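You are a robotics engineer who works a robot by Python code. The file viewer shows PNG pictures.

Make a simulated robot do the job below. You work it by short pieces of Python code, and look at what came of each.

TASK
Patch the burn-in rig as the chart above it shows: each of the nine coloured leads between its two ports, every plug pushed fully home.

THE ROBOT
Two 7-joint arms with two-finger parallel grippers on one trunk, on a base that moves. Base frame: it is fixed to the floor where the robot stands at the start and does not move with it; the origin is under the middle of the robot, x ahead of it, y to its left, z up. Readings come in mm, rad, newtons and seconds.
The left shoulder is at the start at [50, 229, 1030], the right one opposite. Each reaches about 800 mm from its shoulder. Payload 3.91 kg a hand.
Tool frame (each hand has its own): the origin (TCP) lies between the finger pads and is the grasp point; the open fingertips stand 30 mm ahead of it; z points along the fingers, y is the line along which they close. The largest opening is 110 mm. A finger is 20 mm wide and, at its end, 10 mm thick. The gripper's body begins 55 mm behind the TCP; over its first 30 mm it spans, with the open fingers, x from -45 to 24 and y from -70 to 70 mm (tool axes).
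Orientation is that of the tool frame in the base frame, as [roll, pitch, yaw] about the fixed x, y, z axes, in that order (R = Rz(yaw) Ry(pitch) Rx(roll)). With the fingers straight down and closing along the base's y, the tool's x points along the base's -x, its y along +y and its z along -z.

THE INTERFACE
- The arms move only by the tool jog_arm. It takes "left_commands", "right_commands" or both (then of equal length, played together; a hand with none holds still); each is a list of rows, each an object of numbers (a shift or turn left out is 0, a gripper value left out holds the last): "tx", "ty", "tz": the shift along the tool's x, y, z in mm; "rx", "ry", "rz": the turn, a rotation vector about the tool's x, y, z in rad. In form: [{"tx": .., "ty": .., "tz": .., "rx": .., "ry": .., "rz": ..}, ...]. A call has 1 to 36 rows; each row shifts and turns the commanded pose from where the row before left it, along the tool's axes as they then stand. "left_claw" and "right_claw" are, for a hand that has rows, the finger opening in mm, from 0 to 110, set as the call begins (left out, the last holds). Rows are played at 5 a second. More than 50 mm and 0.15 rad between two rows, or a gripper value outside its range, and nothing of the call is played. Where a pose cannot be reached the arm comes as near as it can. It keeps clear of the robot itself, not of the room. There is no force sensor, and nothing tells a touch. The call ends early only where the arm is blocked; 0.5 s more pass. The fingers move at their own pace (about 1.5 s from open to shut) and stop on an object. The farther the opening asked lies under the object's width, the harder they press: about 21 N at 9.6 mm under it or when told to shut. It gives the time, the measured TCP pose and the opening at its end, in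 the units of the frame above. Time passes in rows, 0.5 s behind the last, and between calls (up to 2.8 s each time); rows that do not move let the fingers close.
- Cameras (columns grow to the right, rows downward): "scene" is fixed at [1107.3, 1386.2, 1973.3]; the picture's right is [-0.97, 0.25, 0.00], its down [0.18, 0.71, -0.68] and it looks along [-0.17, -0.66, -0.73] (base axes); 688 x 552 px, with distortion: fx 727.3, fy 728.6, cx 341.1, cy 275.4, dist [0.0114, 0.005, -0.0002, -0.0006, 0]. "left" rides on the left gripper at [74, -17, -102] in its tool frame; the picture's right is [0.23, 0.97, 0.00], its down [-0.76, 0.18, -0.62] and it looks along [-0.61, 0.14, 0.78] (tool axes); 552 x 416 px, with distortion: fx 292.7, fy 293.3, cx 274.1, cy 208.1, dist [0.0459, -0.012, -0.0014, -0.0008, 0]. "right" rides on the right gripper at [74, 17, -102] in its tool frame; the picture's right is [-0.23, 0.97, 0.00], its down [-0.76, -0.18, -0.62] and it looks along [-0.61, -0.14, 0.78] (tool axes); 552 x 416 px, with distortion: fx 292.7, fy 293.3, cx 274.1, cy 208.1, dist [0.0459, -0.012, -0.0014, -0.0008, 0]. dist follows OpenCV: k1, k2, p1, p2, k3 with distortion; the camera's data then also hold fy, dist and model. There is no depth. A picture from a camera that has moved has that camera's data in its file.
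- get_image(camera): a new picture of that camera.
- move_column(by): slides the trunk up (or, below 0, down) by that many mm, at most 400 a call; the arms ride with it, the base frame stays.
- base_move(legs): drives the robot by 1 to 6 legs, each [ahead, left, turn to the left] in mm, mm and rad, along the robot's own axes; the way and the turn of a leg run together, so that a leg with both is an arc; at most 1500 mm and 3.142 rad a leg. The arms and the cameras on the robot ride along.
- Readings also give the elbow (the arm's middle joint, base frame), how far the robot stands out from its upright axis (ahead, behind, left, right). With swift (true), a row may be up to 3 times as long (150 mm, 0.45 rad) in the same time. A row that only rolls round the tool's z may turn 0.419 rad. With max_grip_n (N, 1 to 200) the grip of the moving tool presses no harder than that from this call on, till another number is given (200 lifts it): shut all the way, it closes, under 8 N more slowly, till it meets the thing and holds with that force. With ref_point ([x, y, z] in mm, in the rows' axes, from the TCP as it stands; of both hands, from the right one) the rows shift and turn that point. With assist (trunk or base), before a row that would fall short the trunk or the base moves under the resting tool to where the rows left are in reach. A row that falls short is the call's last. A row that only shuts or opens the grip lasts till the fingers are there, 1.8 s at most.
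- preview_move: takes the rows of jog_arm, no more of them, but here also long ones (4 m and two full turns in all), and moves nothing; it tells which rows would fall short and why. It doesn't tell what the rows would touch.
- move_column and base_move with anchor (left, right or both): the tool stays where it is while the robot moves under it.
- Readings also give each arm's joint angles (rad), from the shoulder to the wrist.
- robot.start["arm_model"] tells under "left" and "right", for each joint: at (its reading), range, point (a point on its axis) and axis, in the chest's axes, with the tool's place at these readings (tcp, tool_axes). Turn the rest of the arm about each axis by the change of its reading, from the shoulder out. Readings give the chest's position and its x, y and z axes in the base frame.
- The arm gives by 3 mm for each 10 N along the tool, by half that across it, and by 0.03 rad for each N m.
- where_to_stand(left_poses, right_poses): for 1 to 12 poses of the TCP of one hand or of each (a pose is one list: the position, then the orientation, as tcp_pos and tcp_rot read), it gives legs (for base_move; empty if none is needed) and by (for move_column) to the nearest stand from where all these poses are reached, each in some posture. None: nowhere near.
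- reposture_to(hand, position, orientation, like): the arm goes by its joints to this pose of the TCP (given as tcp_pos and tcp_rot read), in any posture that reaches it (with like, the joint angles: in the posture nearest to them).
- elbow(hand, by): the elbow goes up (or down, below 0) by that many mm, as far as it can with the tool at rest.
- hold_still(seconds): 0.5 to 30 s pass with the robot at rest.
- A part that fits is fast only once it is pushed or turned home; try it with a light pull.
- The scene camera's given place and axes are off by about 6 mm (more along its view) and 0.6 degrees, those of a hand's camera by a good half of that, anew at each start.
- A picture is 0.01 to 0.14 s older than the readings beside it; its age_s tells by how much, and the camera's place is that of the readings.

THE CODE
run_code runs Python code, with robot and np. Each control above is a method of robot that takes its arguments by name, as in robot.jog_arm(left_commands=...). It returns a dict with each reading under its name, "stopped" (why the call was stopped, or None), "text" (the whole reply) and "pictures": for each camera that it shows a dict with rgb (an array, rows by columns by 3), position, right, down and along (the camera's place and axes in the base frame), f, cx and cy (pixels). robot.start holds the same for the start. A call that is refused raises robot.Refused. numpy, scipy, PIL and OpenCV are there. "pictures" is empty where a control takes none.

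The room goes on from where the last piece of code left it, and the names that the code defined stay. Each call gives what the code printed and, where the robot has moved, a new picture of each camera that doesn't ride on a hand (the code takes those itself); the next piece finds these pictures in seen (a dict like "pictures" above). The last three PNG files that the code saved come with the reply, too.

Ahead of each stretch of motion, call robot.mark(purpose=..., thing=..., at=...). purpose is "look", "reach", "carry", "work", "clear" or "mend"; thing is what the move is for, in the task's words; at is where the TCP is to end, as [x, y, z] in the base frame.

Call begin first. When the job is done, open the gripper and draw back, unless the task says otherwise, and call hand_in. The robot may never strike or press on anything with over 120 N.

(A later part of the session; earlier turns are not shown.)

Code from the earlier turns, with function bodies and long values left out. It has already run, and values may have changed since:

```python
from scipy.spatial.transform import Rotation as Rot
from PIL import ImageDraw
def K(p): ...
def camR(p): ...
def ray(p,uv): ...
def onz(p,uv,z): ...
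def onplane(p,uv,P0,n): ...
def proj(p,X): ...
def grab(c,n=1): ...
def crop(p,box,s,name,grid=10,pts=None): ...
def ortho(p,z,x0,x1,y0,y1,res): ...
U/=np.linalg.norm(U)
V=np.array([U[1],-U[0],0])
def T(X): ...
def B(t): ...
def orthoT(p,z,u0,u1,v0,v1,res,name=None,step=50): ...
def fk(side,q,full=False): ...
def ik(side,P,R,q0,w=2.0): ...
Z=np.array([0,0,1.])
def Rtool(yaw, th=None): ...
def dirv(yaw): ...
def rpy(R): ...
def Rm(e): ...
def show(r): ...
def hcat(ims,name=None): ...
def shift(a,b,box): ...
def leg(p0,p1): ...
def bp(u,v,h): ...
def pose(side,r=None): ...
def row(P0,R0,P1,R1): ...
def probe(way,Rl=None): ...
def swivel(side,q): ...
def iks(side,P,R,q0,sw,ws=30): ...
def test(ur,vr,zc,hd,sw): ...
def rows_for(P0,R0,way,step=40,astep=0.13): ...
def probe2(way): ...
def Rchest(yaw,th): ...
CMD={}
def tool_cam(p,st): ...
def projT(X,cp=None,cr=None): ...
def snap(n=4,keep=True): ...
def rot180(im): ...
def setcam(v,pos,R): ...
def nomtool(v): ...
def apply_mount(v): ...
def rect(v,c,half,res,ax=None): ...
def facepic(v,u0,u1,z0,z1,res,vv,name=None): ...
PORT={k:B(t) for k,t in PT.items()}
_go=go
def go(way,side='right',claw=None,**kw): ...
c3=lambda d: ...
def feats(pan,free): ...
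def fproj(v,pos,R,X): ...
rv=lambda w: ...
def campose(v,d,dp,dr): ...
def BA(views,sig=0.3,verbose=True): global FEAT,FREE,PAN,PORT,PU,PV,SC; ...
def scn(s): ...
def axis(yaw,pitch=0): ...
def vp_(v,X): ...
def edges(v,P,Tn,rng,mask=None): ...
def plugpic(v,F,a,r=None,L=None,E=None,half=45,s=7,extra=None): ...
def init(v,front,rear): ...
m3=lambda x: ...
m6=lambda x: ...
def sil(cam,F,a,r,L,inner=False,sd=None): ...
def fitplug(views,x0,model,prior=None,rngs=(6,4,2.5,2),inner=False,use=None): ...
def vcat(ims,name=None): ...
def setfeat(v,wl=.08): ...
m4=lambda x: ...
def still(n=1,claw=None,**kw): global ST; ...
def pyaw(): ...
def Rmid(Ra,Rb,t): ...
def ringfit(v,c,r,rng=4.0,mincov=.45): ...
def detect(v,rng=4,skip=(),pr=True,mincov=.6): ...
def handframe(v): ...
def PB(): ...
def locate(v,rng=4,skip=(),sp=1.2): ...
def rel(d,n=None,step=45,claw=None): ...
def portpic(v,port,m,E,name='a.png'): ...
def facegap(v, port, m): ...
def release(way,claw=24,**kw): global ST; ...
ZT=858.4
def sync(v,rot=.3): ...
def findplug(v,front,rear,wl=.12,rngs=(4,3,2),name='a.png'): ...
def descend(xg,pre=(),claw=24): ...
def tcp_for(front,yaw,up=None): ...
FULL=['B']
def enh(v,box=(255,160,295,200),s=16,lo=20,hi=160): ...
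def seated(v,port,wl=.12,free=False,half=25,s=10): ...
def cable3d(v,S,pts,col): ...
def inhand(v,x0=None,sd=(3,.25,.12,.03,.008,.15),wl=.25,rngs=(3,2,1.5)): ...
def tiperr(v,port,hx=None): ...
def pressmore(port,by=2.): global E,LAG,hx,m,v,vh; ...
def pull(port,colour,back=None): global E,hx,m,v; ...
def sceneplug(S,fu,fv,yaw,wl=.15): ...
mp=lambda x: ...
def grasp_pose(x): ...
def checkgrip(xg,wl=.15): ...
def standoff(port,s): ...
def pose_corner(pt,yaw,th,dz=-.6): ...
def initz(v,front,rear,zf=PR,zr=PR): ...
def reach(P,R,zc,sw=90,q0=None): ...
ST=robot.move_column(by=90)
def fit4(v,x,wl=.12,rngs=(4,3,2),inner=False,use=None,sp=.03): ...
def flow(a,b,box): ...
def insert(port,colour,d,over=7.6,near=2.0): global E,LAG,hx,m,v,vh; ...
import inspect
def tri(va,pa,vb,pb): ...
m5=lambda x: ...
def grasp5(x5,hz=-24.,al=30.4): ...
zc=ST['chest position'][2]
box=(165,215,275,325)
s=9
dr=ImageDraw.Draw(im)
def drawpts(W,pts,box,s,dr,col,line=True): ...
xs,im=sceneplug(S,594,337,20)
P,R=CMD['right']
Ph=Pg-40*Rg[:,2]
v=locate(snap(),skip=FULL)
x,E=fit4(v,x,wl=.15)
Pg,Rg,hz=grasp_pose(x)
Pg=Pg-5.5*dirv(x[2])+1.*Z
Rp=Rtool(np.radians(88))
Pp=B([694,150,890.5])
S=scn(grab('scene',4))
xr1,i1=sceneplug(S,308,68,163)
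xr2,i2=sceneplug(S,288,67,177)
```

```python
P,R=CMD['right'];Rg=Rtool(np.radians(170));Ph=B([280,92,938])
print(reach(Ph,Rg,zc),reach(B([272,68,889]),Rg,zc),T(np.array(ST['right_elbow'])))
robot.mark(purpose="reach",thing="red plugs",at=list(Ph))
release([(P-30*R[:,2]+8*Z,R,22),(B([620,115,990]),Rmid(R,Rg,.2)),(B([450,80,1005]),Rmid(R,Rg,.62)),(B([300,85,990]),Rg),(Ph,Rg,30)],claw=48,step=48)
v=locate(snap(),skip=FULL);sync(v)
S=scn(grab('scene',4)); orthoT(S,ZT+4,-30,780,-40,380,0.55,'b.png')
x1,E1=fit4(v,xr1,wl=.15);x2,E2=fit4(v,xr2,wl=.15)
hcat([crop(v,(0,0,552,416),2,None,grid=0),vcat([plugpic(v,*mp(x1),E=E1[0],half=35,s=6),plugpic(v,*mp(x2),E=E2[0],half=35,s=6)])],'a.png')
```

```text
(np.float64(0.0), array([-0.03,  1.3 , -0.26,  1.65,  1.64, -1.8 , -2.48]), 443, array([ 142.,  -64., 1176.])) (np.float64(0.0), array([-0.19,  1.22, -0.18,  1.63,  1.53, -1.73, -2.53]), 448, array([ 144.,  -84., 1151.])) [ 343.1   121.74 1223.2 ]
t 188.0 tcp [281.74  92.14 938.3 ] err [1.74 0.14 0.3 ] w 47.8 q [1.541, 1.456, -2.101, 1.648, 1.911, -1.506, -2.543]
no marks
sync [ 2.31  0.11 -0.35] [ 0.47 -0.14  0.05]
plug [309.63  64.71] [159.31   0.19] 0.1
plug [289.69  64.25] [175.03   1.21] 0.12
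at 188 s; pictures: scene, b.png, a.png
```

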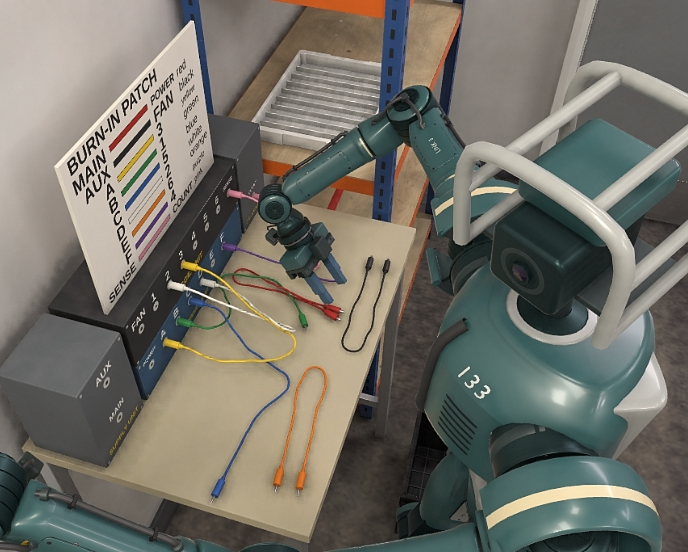

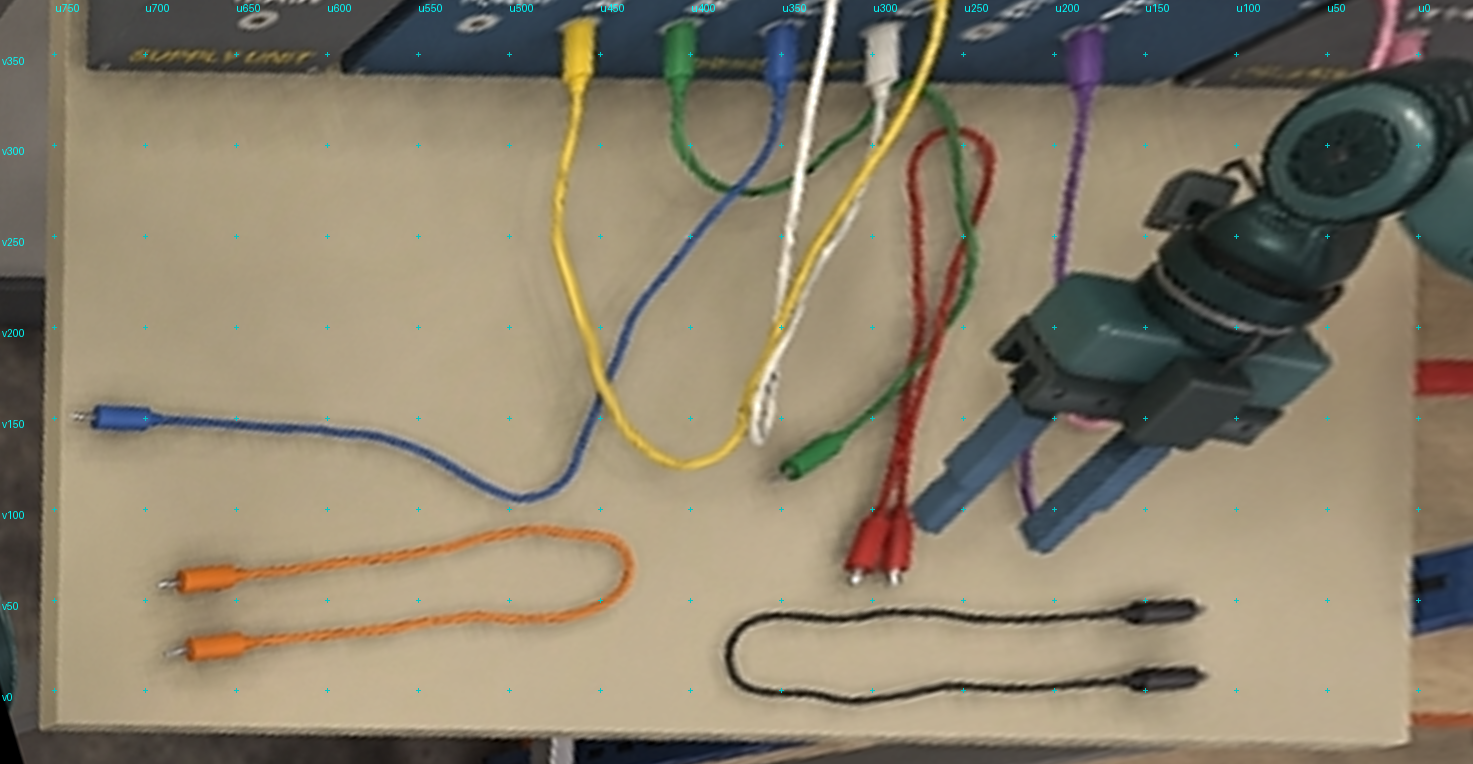

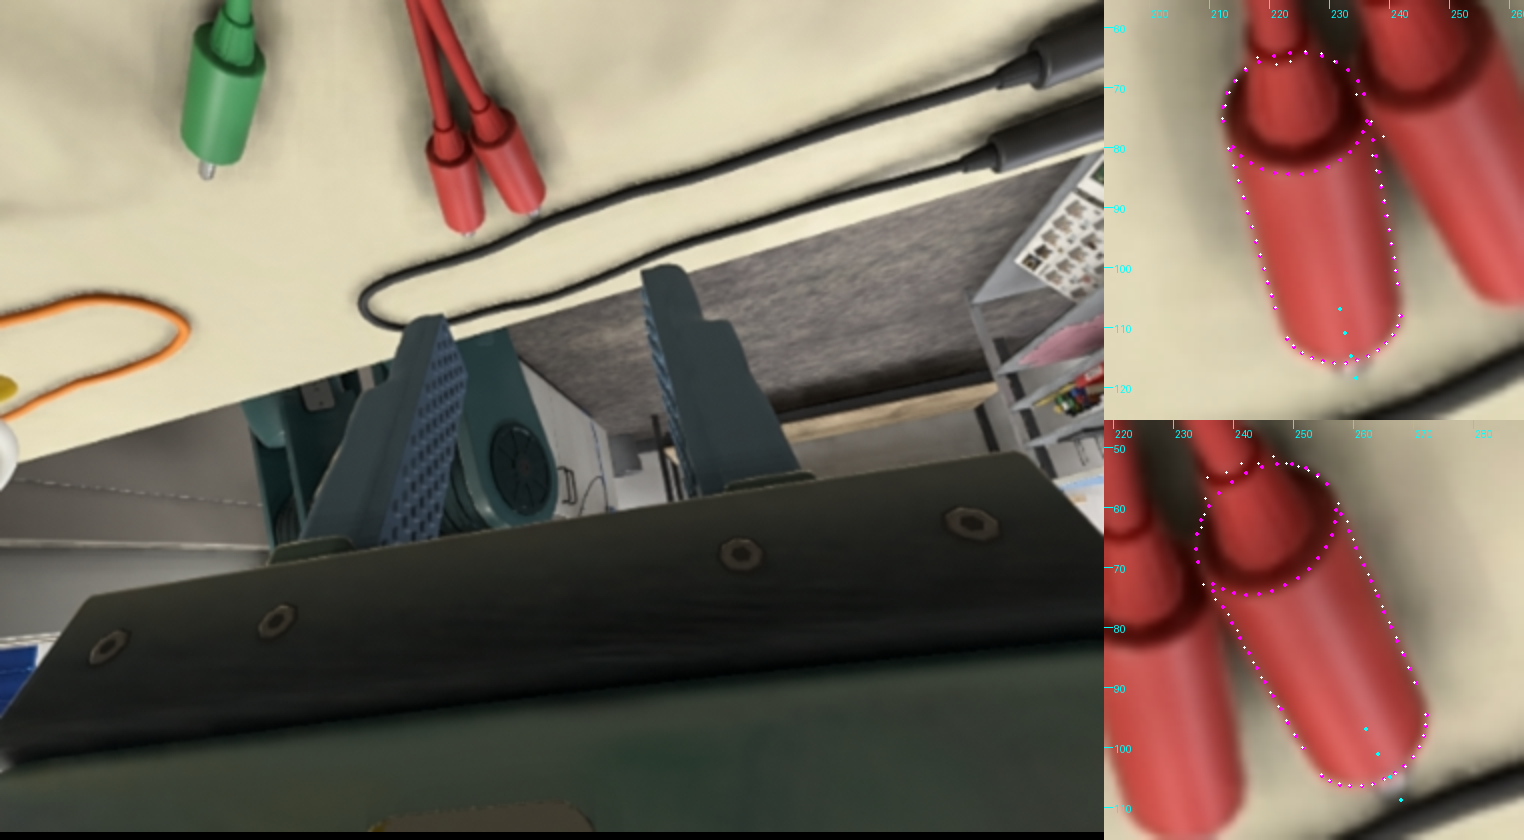

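```python
yw=x2[2];a_=dirv(yw);r_=-np.cross(Z,a_);Rg=Rtool(yw)
print(T(B([0,0,0])+r_))
O=B([x2[0],x2[1]+.8,0])
def Pn(al,ri,h): return O+a_*(al-9.)+r_*(ri-24)+Z*(ZT+30.3+h-O[2])
robot.mark(purpose="work",thing="red plugs, part them",at=list(Pn(-5,35,2)))
go([(Pn(6,5.2,22),Rg,30),(Pn(12,5.2,9),Rg,16),(Pn(12,5.6,2),Rg,8)])
v=locate(snap(),skip=FULL)
y1,E1=fit4(v,x1,wl=.15);y2,E2=fit4(v,x2,wl=.15);print(T(v['P']),(mp(y2)[0]-v['P'])@np.c_[a_,r_,Z],(mp(y1)[0]-v['P'])@np.c_[a_,r_,Z])
crop(v,(100,40,400,260),4,'a.png',grid=0)
```

```text
[1.   0.09 0.  ]
t 189.1 tcp [-19.87  -4.76 894.  ] err [-1.8  -0.18  3.3 ] rot err [ 0.06  0.04 -0.14] w 47.8 q [1.429, 1.45, -2.15, 1.676, 1.847, -1.367, -2.618]
no marks
plug [309.63  64.71] [159.31   0.  ] 0.0
plug [289.69  64.25] [175.03   0.  ] 0.0
[-19.88  -5.46 893.78] [-42.65 314.44 -29.23] [-41.38 334.35 -29.23]
at 189 s; pictures: scene, a.png
```

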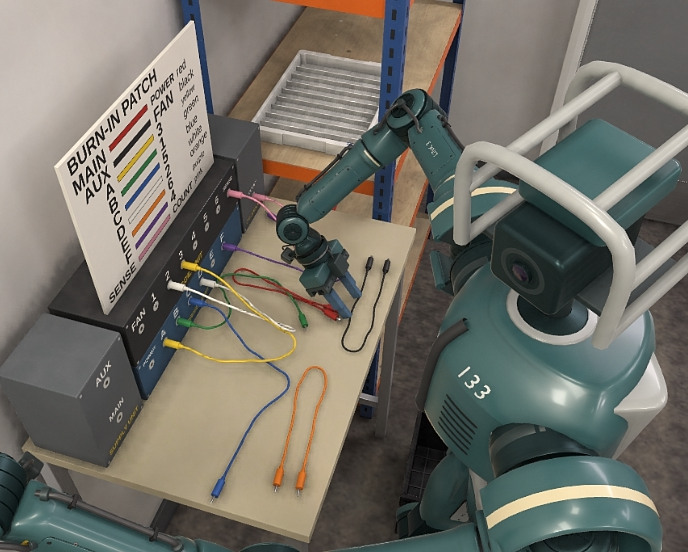

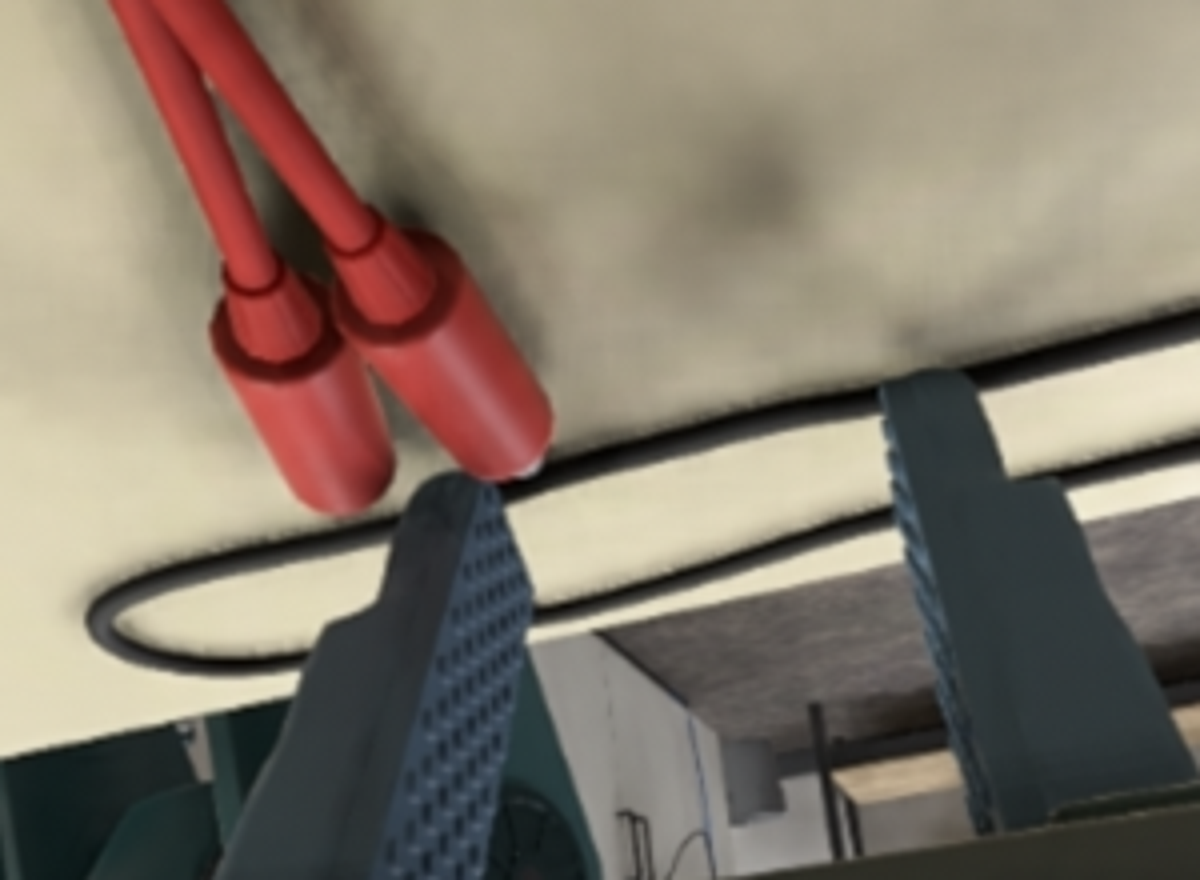

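```python
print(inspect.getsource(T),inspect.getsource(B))
O2=O.copy();O=O2-x2[0]*U-(x2[1]+.8)*V
print(O,T(PORT['A']),T(PORT['E']))
def Pn(al,ri,h): return O2+a_*(al-9.)+r_*(ri-24)+Z*(ZT+30.3+h-O2[2])
v=locate(snap(),skip=FULL)
y1,E1=fit4(v,x1,wl=.15);y2,E2=fit4(v,x2,wl=.15);print(T(v['P']),(mp(y2)[0]-v['P'])@np.c_[a_,r_,Z],(mp(y1)[0]-v['P'])@np.c_[a_,r_,Z])
hcat([plugpic(v,*mp(y1),E=E1[0],half=45,s=7),plugpic(v,*mp(y2),E=E2[0],half=45,s=7)],'a.png')
```

```text
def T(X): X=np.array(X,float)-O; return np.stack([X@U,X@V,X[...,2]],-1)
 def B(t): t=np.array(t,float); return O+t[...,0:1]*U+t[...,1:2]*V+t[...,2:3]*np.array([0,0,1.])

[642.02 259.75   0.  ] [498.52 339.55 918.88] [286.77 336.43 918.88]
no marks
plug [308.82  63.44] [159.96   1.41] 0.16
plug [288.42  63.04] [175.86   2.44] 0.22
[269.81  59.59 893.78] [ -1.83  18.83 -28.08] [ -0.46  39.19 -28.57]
at 189 s; pictures: a.png
```

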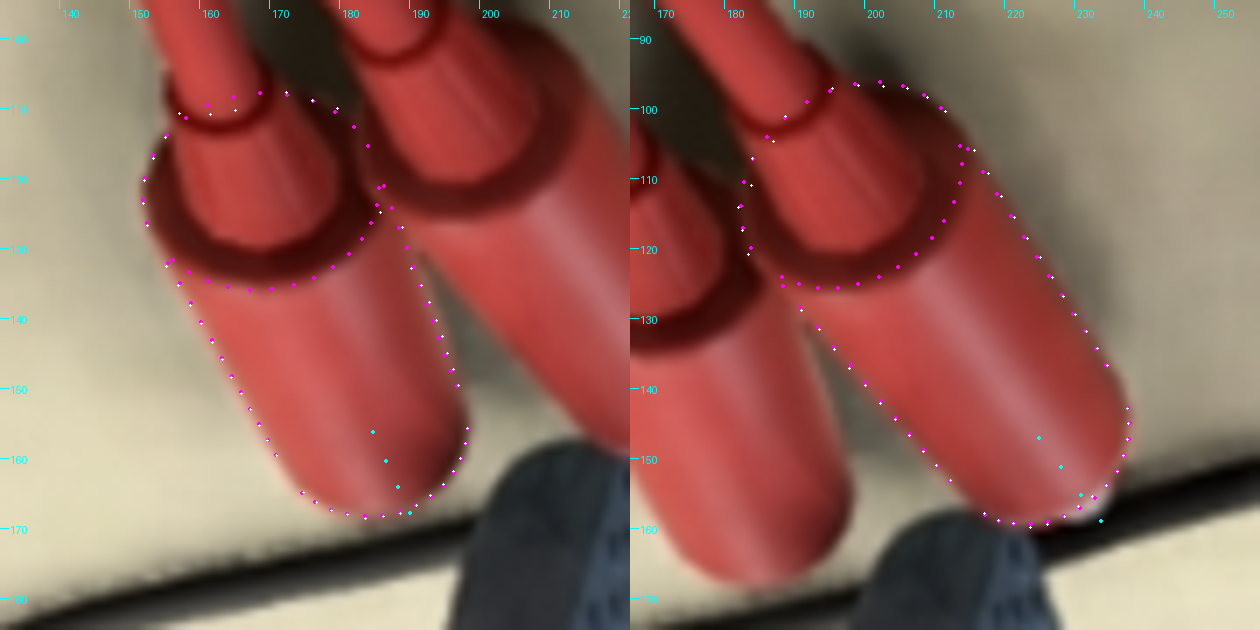

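```python
robot.mark(purpose="work",thing="red plugs, part them",at=list(Pn(-6,35,0)))
go([(Pn(8.5,8,-1),Rg,6),(Pn(3,20,-1),Rg,9),(Pn(-6,35,-1),Rg,10),(Pn(-5,32,20),Rg,14)])
robot.mark(purpose="reach",thing="red plug",at=list(grasp_pose(np.r_[y2[:3],0])[0]))
Pg,Rg2,hz=grasp_pose(np.r_[y2[:3],0])
go([(Pg-24*Rg2[:,2],Rg2,22)],claw=19)
v=locate(snap(),skip=FULL);sync(v)
x2,E2=fit4(v,y2,wl=.15)
hcat([crop(v,(0,0,552,416),2,None,grid=0),plugpic(v,*mp(x2),E=E2[0],half=43,s=7)],'a.png')
S=scn(grab('scene',4))
```

```text
t 191.0 tcp [292.5   79.26 913.1 ] err [-3.95 -0.43  4.4 ] rot err [-0.02  0.02 -0.1 ] w 47.8 q [1.456, 1.408, -2.096, 1.679, 1.869, -1.428, -2.56]
t 191.9 tcp [282.53 108.05 911.1 ] err [-2.68  0.76  2.58] rot err [ 0.1   0.01 -0.19] w 18.9 q [1.445, 1.351, -2.077, 1.55, 1.899, -1.463, -2.644]
no marks
sync [-3.12  1.25  3.96] [-0.    0.   -0.24]
plug [289.46  65.06] [175.94   1.5 ] 0.12
at 192 s; pictures: scene, a.png
```

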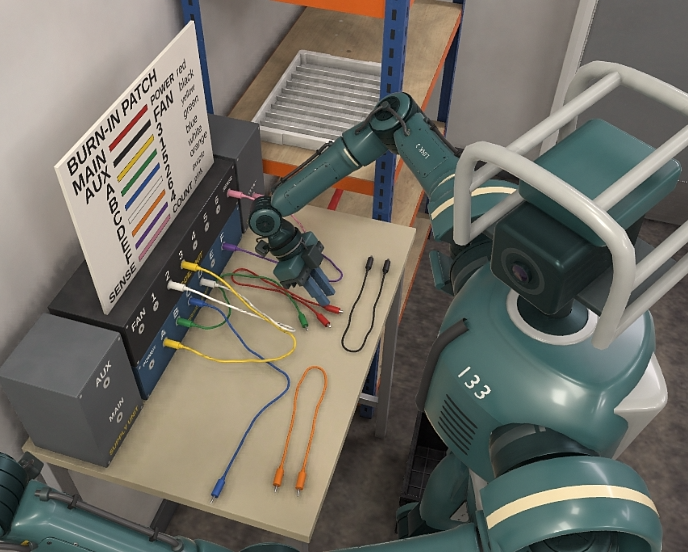

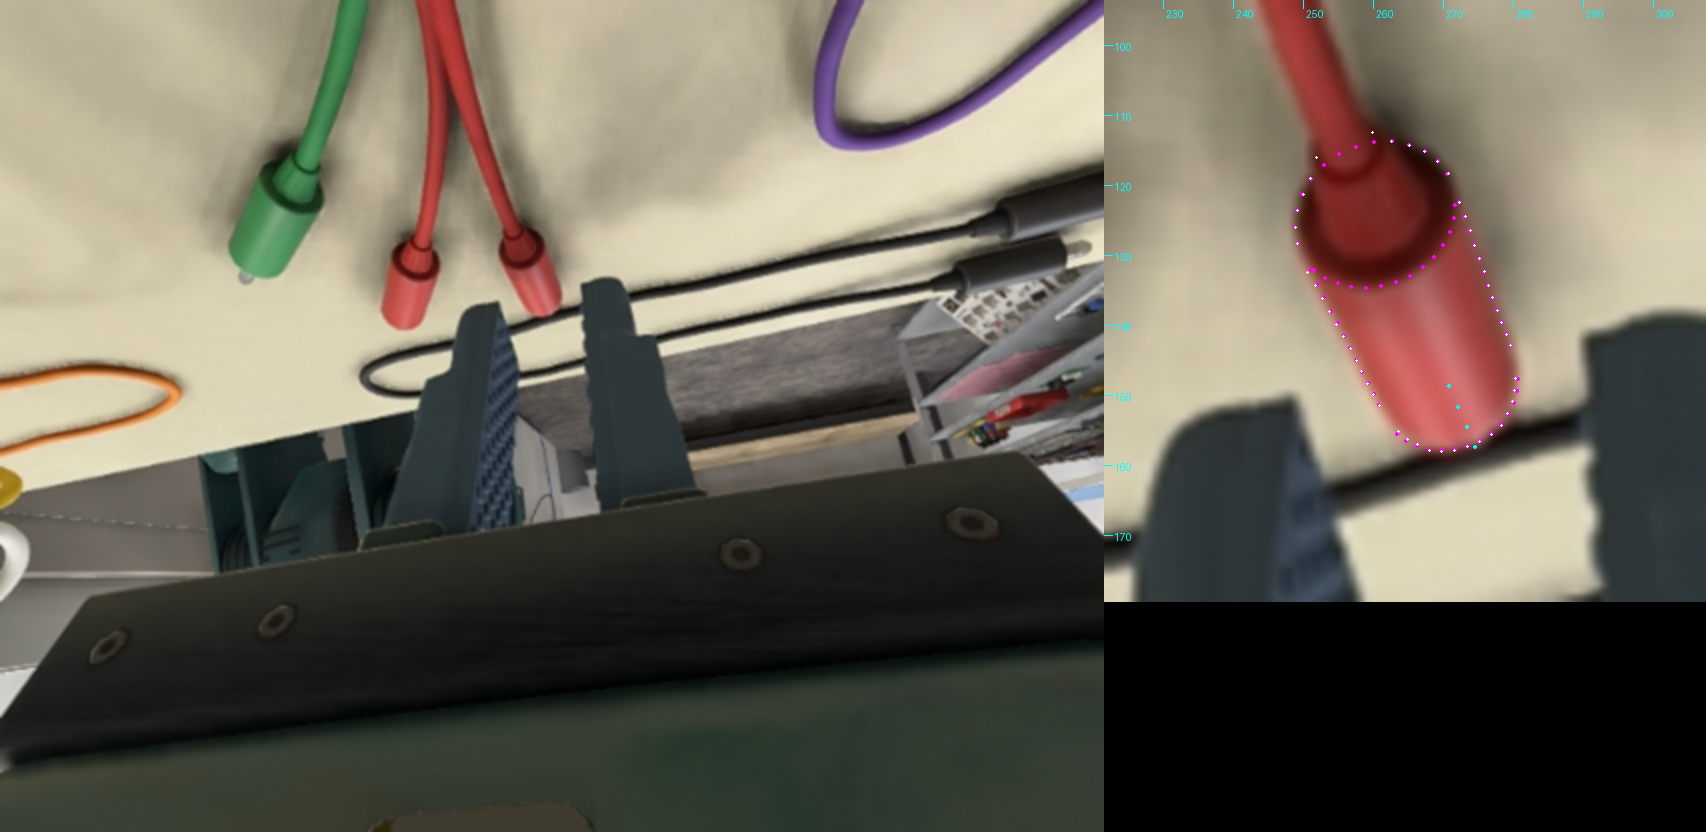

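```python
x1,E1=fit4(v,initz(v,(202,156),(208,130)),wl=.15)
x=np.r_[x2[:3],0.];a_=dirv(x[2]);r_=-np.cross(Z,a_)
F1,a1=mp(x1)[:2];print('red1 rear rel',(F1-27*a1-mp(x)[0])@np.c_[a_,r_])
Pg,Rg,hz=grasp_pose(x);Pg=Pg-.7*r_-.5*a_
go([(Pg-10*Rg[:,2],Rg,14),(Pg,Rg,10)])
v,x,im=checkgrip(x);im.save('a.png')
HX=(30,0,-25.,0,0,.3);xx,e,E,m=inhand(v,None,sd=(3,3,.12,.03,.03,.3),wl=.15);print(xx[:3],np.degrees(xx[3:5]),xx[5],e)
```

```text
plug [330.44  77.08] [144.14   0.43] 0.08
red1 rear rel [-32.03  27.49]
t 192.8 tcp [287.28  97.2  890.4 ] err [0.71 1.16 1.54] rot err [-0.16 -0.09  0.34] w 18.9 q [1.388, 1.328, -2.089, 1.555, 1.892, -1.391, -2.641]
no marks
plug [290.49  65.6 ] [176.02   1.59] 0.11
in hand [ 30.63  -0.57 -24.19] yaw,pitch [-0.14  1.58] tcp z 889.5 cmd 888.9
[ 31.39  -0.59 -25.  ] [ 1.02 -0.12] 0.22564159366229242 0.061518633395881595
at 193 s; pictures: scene, a.png
```

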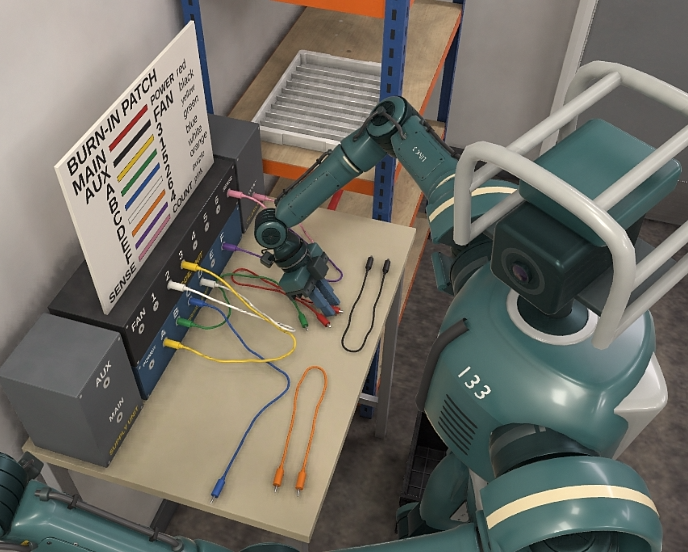

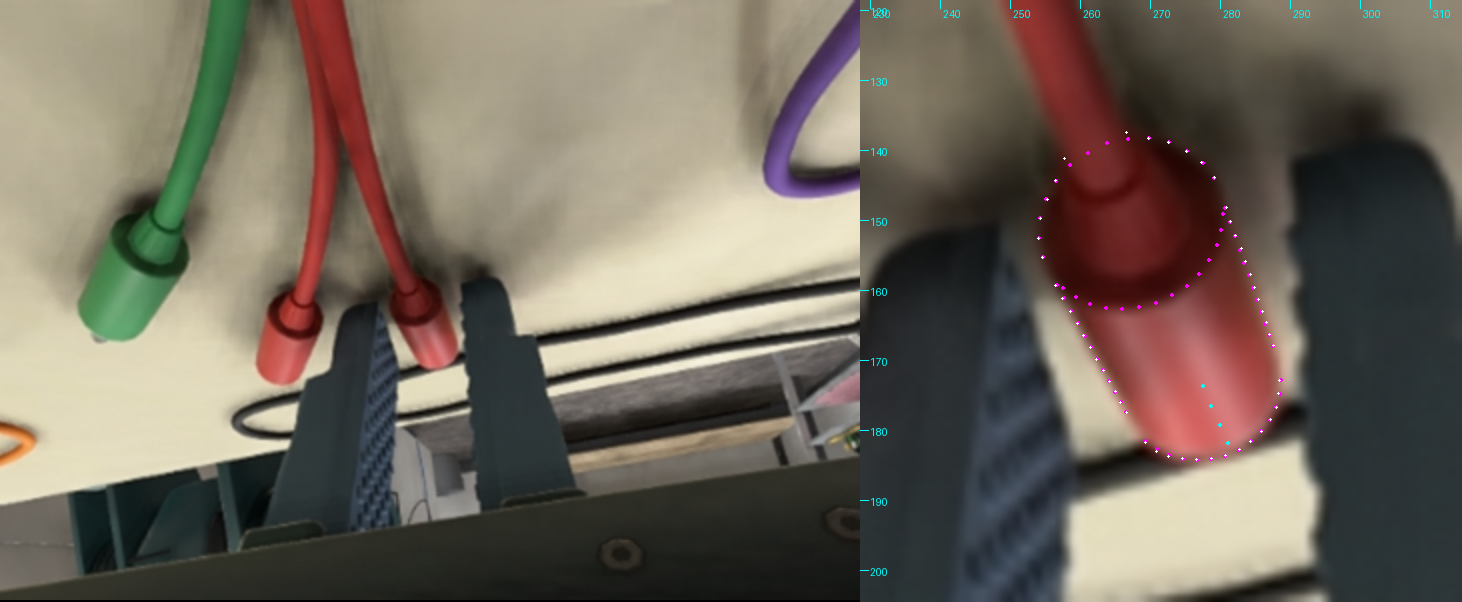

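```python
still(1,claw=0)
assert 10.5<ST['right_width']<13.5
HX=(31.,-.25,-24.85,0,0,.25)
v=locate(snap(),skip=FULL);hx,e,E,m=inhand(v,None,wl=.15);print(hx[:3],np.degrees(hx[3:5]),hx[5],e)
P,R=CMD['right'];Y=lambda d,th=None:Rtool(np.radians(d)) if th is None else Rtool(np.radians(d),np.radians(th))
robot.mark(purpose="carry",thing="red plug, lifting its lead clear",at=list(B([330,140,1150])))
go([(P+35*Z,R,25),(B([292,112,1020]),Y(165)),(B([325,135,1150]),Y(138))],step=40)
S=scn(grab('scene',4)); orthoT(S,ZT+4,-30,780,-40,380,0.55,'b.png');crop(S,(170,170,390,390),5,'a.png',grid=0)
```

```text
t 193.4 w 12.0 None
no marks
[ 30.83  -0.2  -24.85] [1.06 0.07] 0.2342966202444598 0.09422027853324122
t 195.8 tcp [ 327.53  134.62 1147.9 ] err [ 2.53 -0.38 -2.1 ] rot err [-0.15  0.13  0.02] w 11.9 q [1.744, 1.574, -1.62, 1.721, 2.185, -1.869, -1.789]
at 196 s; pictures: scene, b.png, a.png
```

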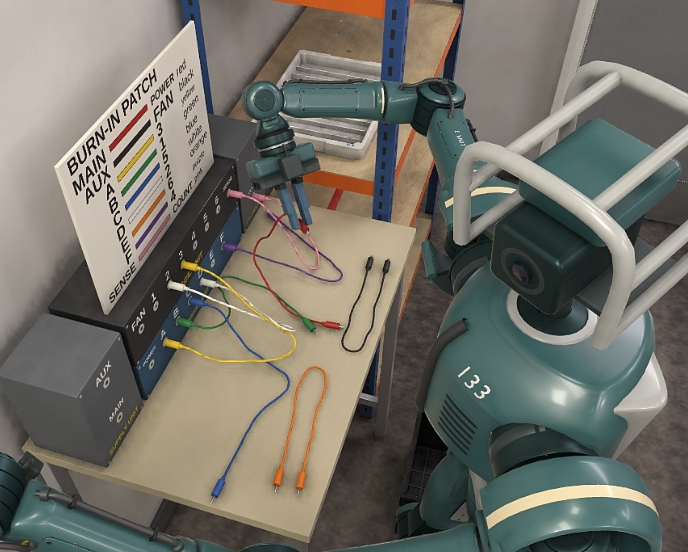

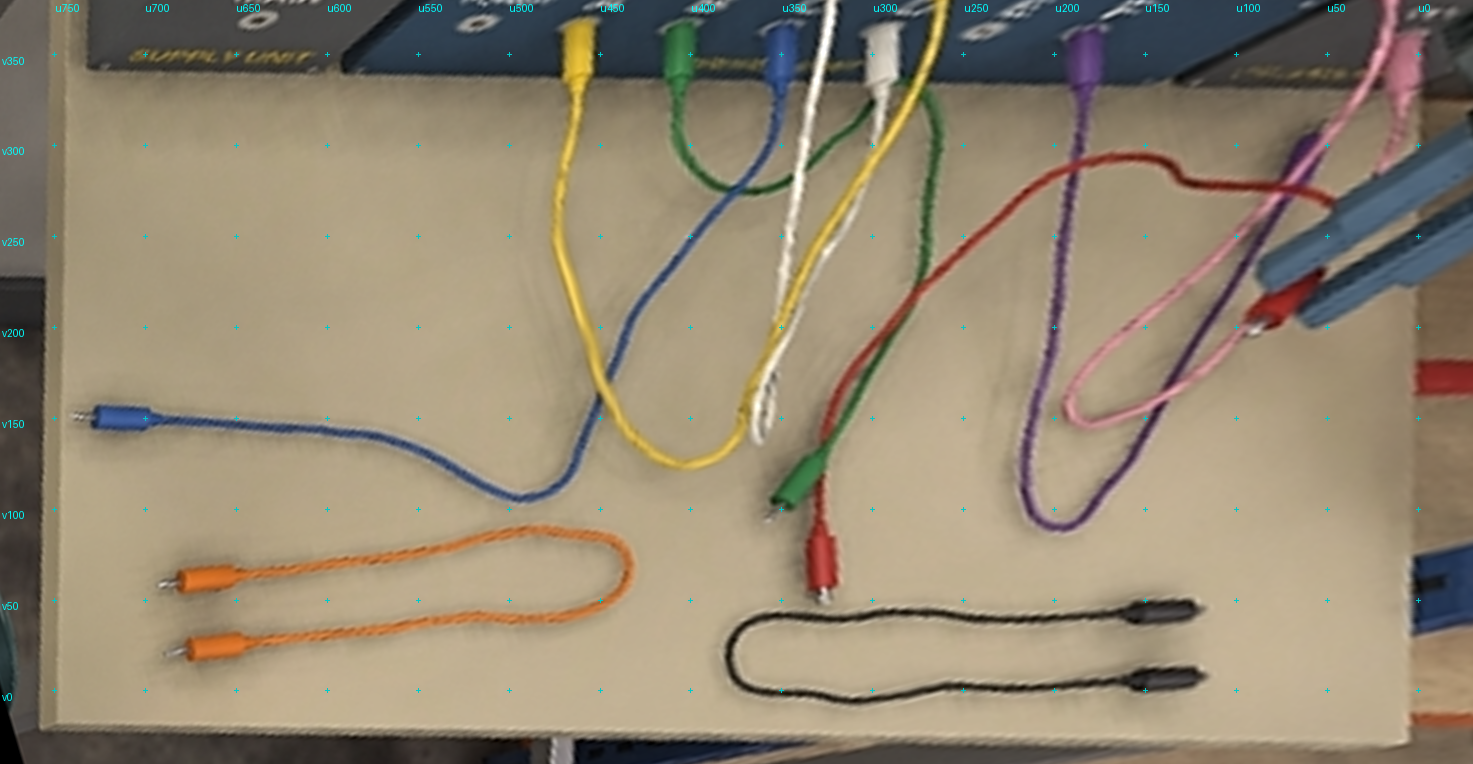

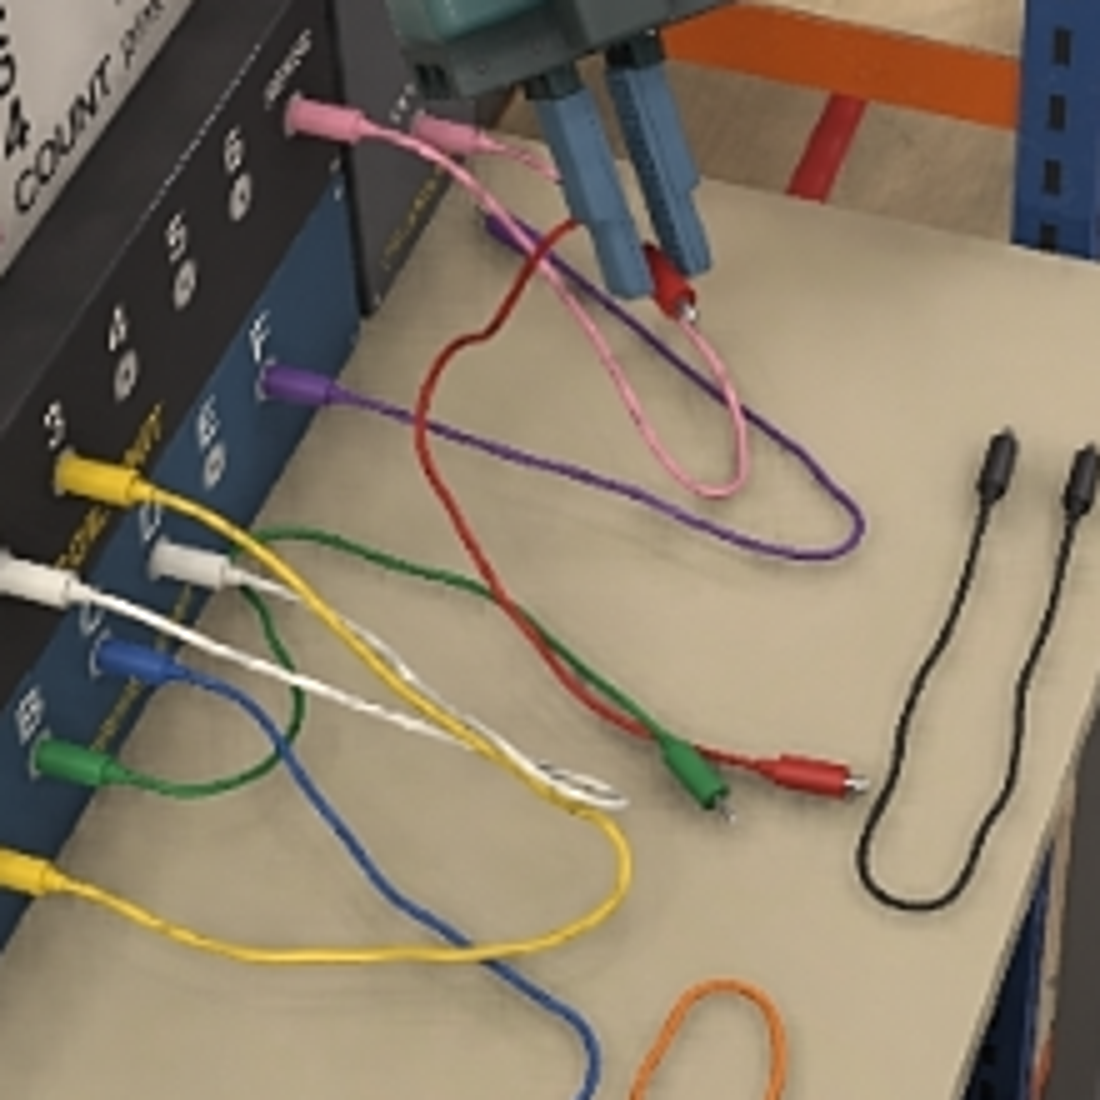

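```python
q=np.array(ST['right_joint angles'])
for p,yw_,th in [((370,120,1250),112,35),((410,100,1345),95,35),((410,100,1345),80,35),((520,70,1345),80,35),((640,90,1345),75,35),((650,230,1345),75,35),((720,120,1120),50,35)]:
    for sw in (90,70):
        e,q_,dist,el=reach(B(p),Y(yw_,th),zc,sw=sw,q0=q);print(p,yw_,sw,e,q_,dist,el)
print('left tcp',T(pose('left')[0]),'elbow',T(np.array(ST['left_elbow'])))
print(_go([(B([370,120,1250]),Y(112)),(B([410,100,1345]),Y(92))],preview=True,step=40))
```

```text
(370, 120, 1250) 112 90 0.0 [ 0.52  1.83 -0.24  1.86  2.47 -1.64 -1.3 ] 396 [ 127.  -95. 1338.]
(370, 120, 1250) 112 70 0.0 [ 2.54  1.61 -2.04  1.86  2.3  -1.83 -1.09] 396 [ 129.  -64. 1263.]
(410, 100, 1345) 95 90 2.2 [ 2.94  1.45 -2.19  1.89  2.41 -1.75 -0.61] 391 [ 137.  -54. 1313.]
(410, 100, 1345) 95 70 0.4 [ 2.94  1.46 -2.18  1.89  2.41 -1.75 -0.61] 390 [ 136.  -55. 1311.]
(410, 100, 1345) 80 90 2.7 [ 2.94  1.51 -2.11  1.97  2.29 -1.71 -0.33] 370 [ 133.  -58. 1299.]
(410, 100, 1345) 80 70 0.9 [ 2.94  1.51 -2.1   1.98  2.29 -1.72 -0.32] 369 [ 133.  -58. 1297.]
(520, 70, 1345) 80 90 0.5 [ 2.94  1.24 -2.18  2.14  2.38 -1.35 -0.14] 329 [ 158.  -48. 1376.]
(520, 70, 1345) 80 70 0.0 [ 2.16  1.28 -1.29  2.14  2.23 -1.53  0.03] 329 [ 172.    1. 1328.]
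(640, 90, 1345) 75 90 0.0 [ 2.2   0.9  -1.45  2.03  2.05 -1.33  0.29] 356 [ 256.   57. 1388.]
(640, 90, 1345) 75 70 0.0 [ 1.79  0.79 -0.95  2.03  1.86 -1.61  0.4 ] 356 [ 294.  101. 1325.]
(650, 230, 1345) 75 90 0.0 [ 2.11  0.77 -1.58  1.54  2.04 -1.33 -0.12] 465 [ 295.   80. 1386.]
(650, 230, 1345) 75 70 0.0 [ 1.8   0.72 -1.11  1.54  1.78 -1.56 -0.04] 465 [ 317.  109. 1327.]
(720, 120, 1120) 50 90 0.0 [ 1.59  0.64 -1.55  2.19  1.07 -1.28  1.09] 316 [ 345.  124. 1270.]
(720, 120, 1120) 50 70 0.0 [ 1.23  0.58 -1.17  2.19  0.94 -1.54  0.92] 316 [ 359.  116. 1181.]
left tcp [1036.86  287.69 1224.1 ] elbow [ 956.65  -50.92 1197.5 ]
every row is in reach
at 196 s; pictures: scene
```

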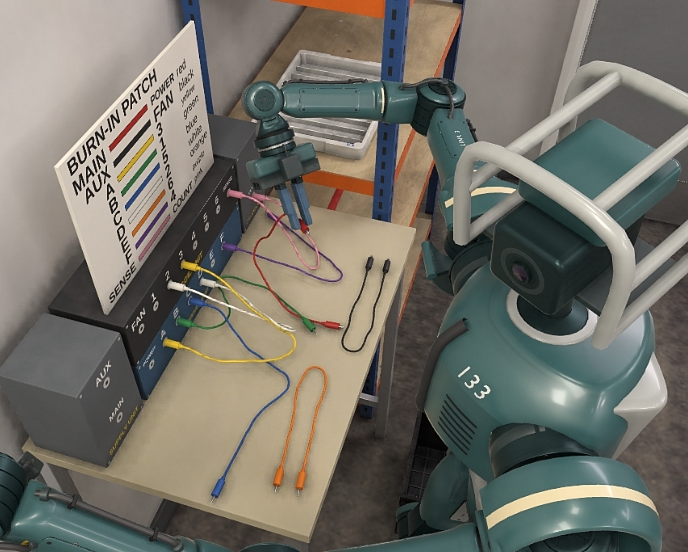

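```python
robot.mark(purpose="carry",thing="red plug, lifting its lead clear",at=list(B([415,90,1345])))
go([(B([372,118,1250]),Y(112)),(B([415,90,1345]),Y(92))],step=32)
S=scn(grab('scene',4)); orthoT(S,ZT+4,-30,780,-40,380,0.55,'b.png');crop(S,(170,100,450,400),4,'a.png',grid=0)
```

```text
t 198.0 tcp [ 417.28   87.43 1344.3 ] err [ 2.28 -2.57 -0.7 ] rot err [ 0.02 -0.21  0.23] w 11.9 q [2.019, 1.496, -1.178, 1.96, 2.358, -1.78, -0.459]
at 199 s; pictures: scene, b.png, a.png
```

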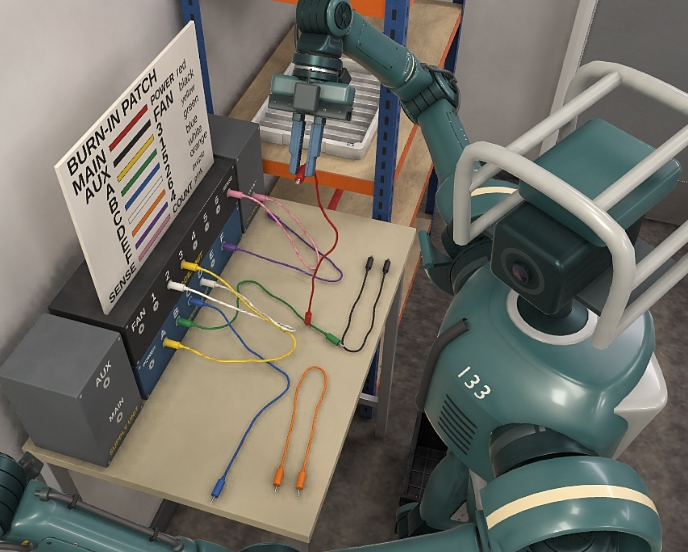

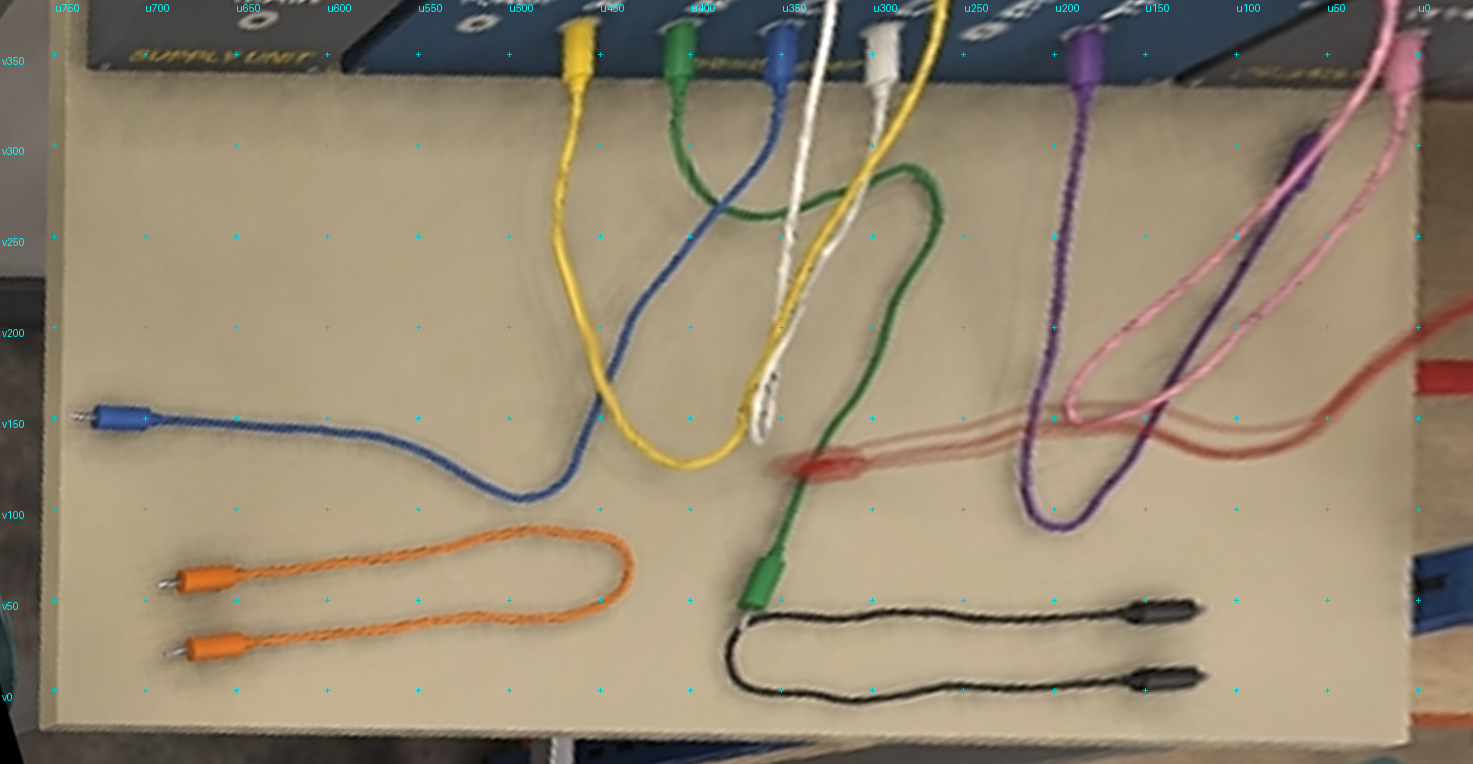

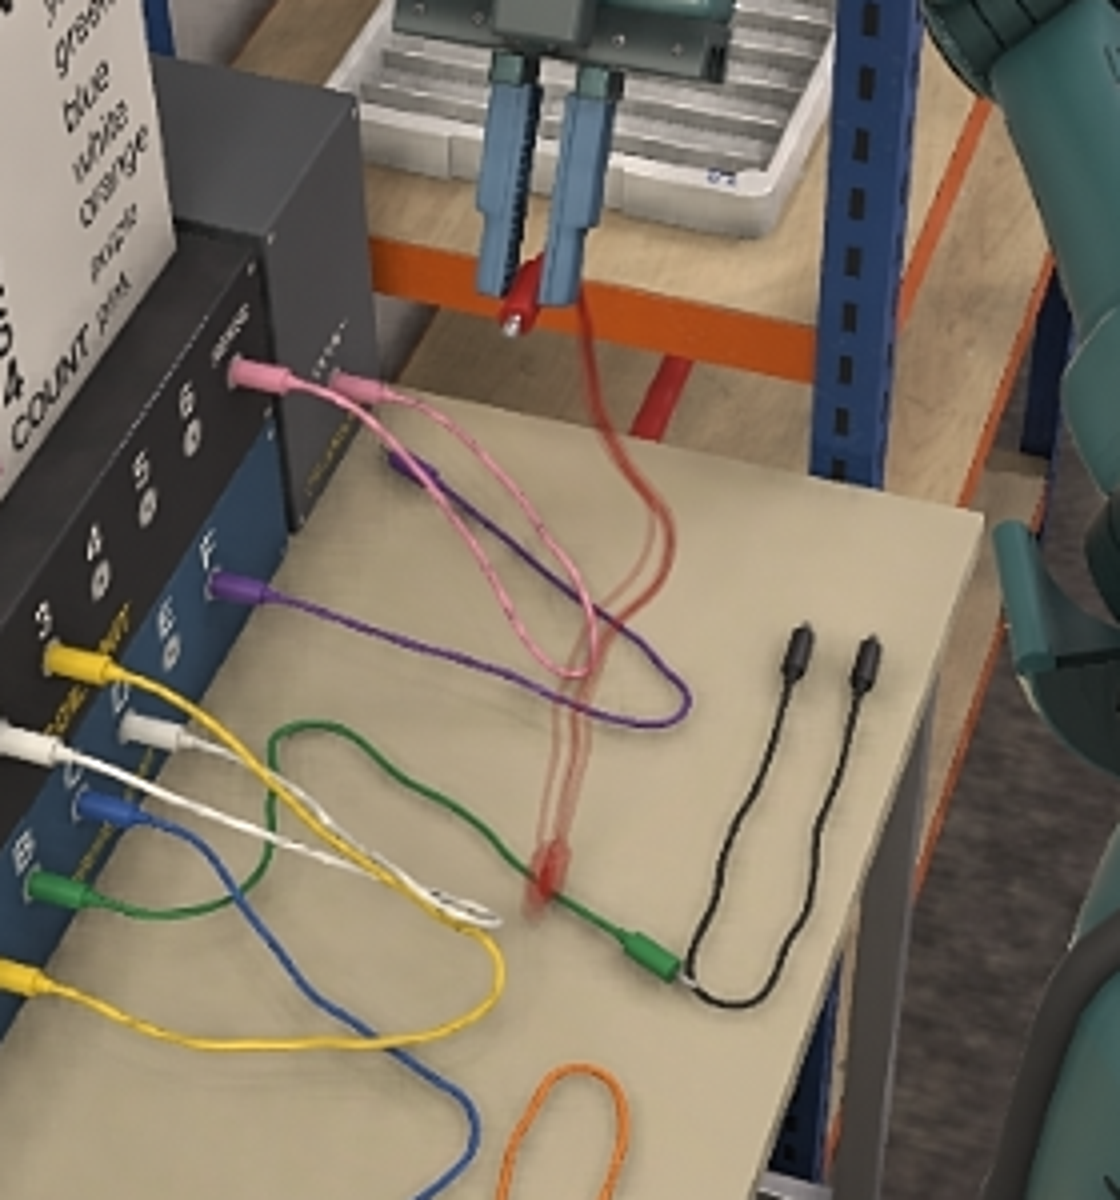

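```python
from scipy.interpolate import CubicSpline
print('chart foot',T(onz(S,(109,312),1062)),T(onz(S,(213,160),1062)))
def smooth(way,n,ease=(True,True)):
    # way: list of (table xyz, yaw deg[, lean deg]); starts at the commanded pose
    P,R=CMD['right'];Ps=np.array([P]+[B(w[0]) for w in way]);Rs=[R]+[Y(*w[1:]) for w in way]
    s=np.r_[0,np.cumsum([max(np.linalg.norm(Ps[i+1]-Ps[i]),200*Rot.from_matrix(Rs[i+1]@Rs[i].T).magnitude()) for i in range(len(way))])]
    cs=CubicSpline(s,Ps,bc_type='natural');vv=np.ones(n);k=min(4,n//3)
    if ease[0]: vv[:k]=np.arange(1,k+1)/(k+1)
    if ease[1]: vv[-k:]=np.arange(k,0,-1)/(k+1)
    t=np.cumsum(vv)/vv.sum()*s[-1];out=[]
    for ti in t:
        i=min(np.searchsorted(s,ti)-1,len(way)-1);out.append((cs(ti),Rmid(Rs[i],Rs[i+1],(ti-s[i])/(s[i+1]-s[i])),49.5))
    print('len',round(s[-1]),'max step',round(float(np.diff(np.r_[0,t]).max()),1));return out
W=smooth([((470,48,1356),86),((570,55,1356),80),((618,140,1348),74),((610,255,1335),70)],18)
print(_go(W,preview=True))
```

```text
chart foot [ 565.93  380.38 1062.  ] [ 144.93  377.19 1062.  ]
len 384 max step 27.4
every row is in reach
at 199 s; pictures: scene
```

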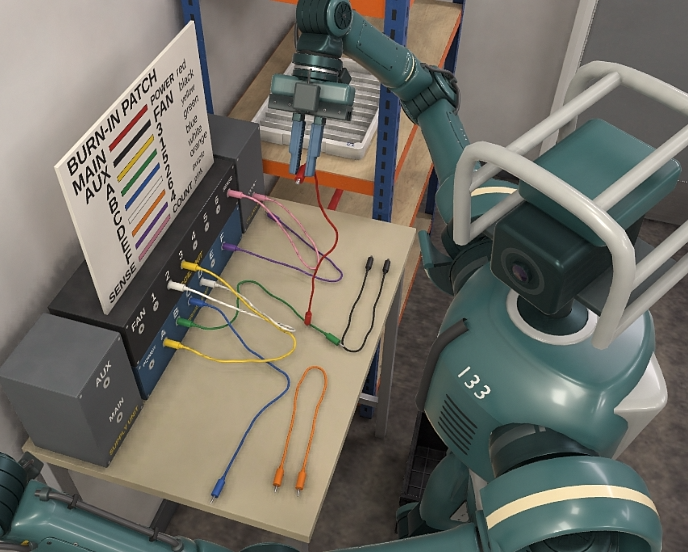

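```python
robot.mark(purpose="carry",thing="red plug to port MAIN",at=list(standoff('MAIN',14)))
go(W)
S=scn(grab('scene',1)); orthoT(S,ZT+4,-30,780,-40,380,0.55,'b.png')
v=snap();crop(v,(0,0,552,416),2,'a.png',grid=0)
```

```text
t 202.5 tcp [ 610.54  253.18 1333.3 ] err [ 0.54 -1.82 -1.7 ] rot err [0.06 0.11 0.09] w 11.9 q [1.977, 0.857, -1.426, 1.557, 1.913, -1.412, -0.087]
at 204 s; pictures: scene, b.png, a.png
```

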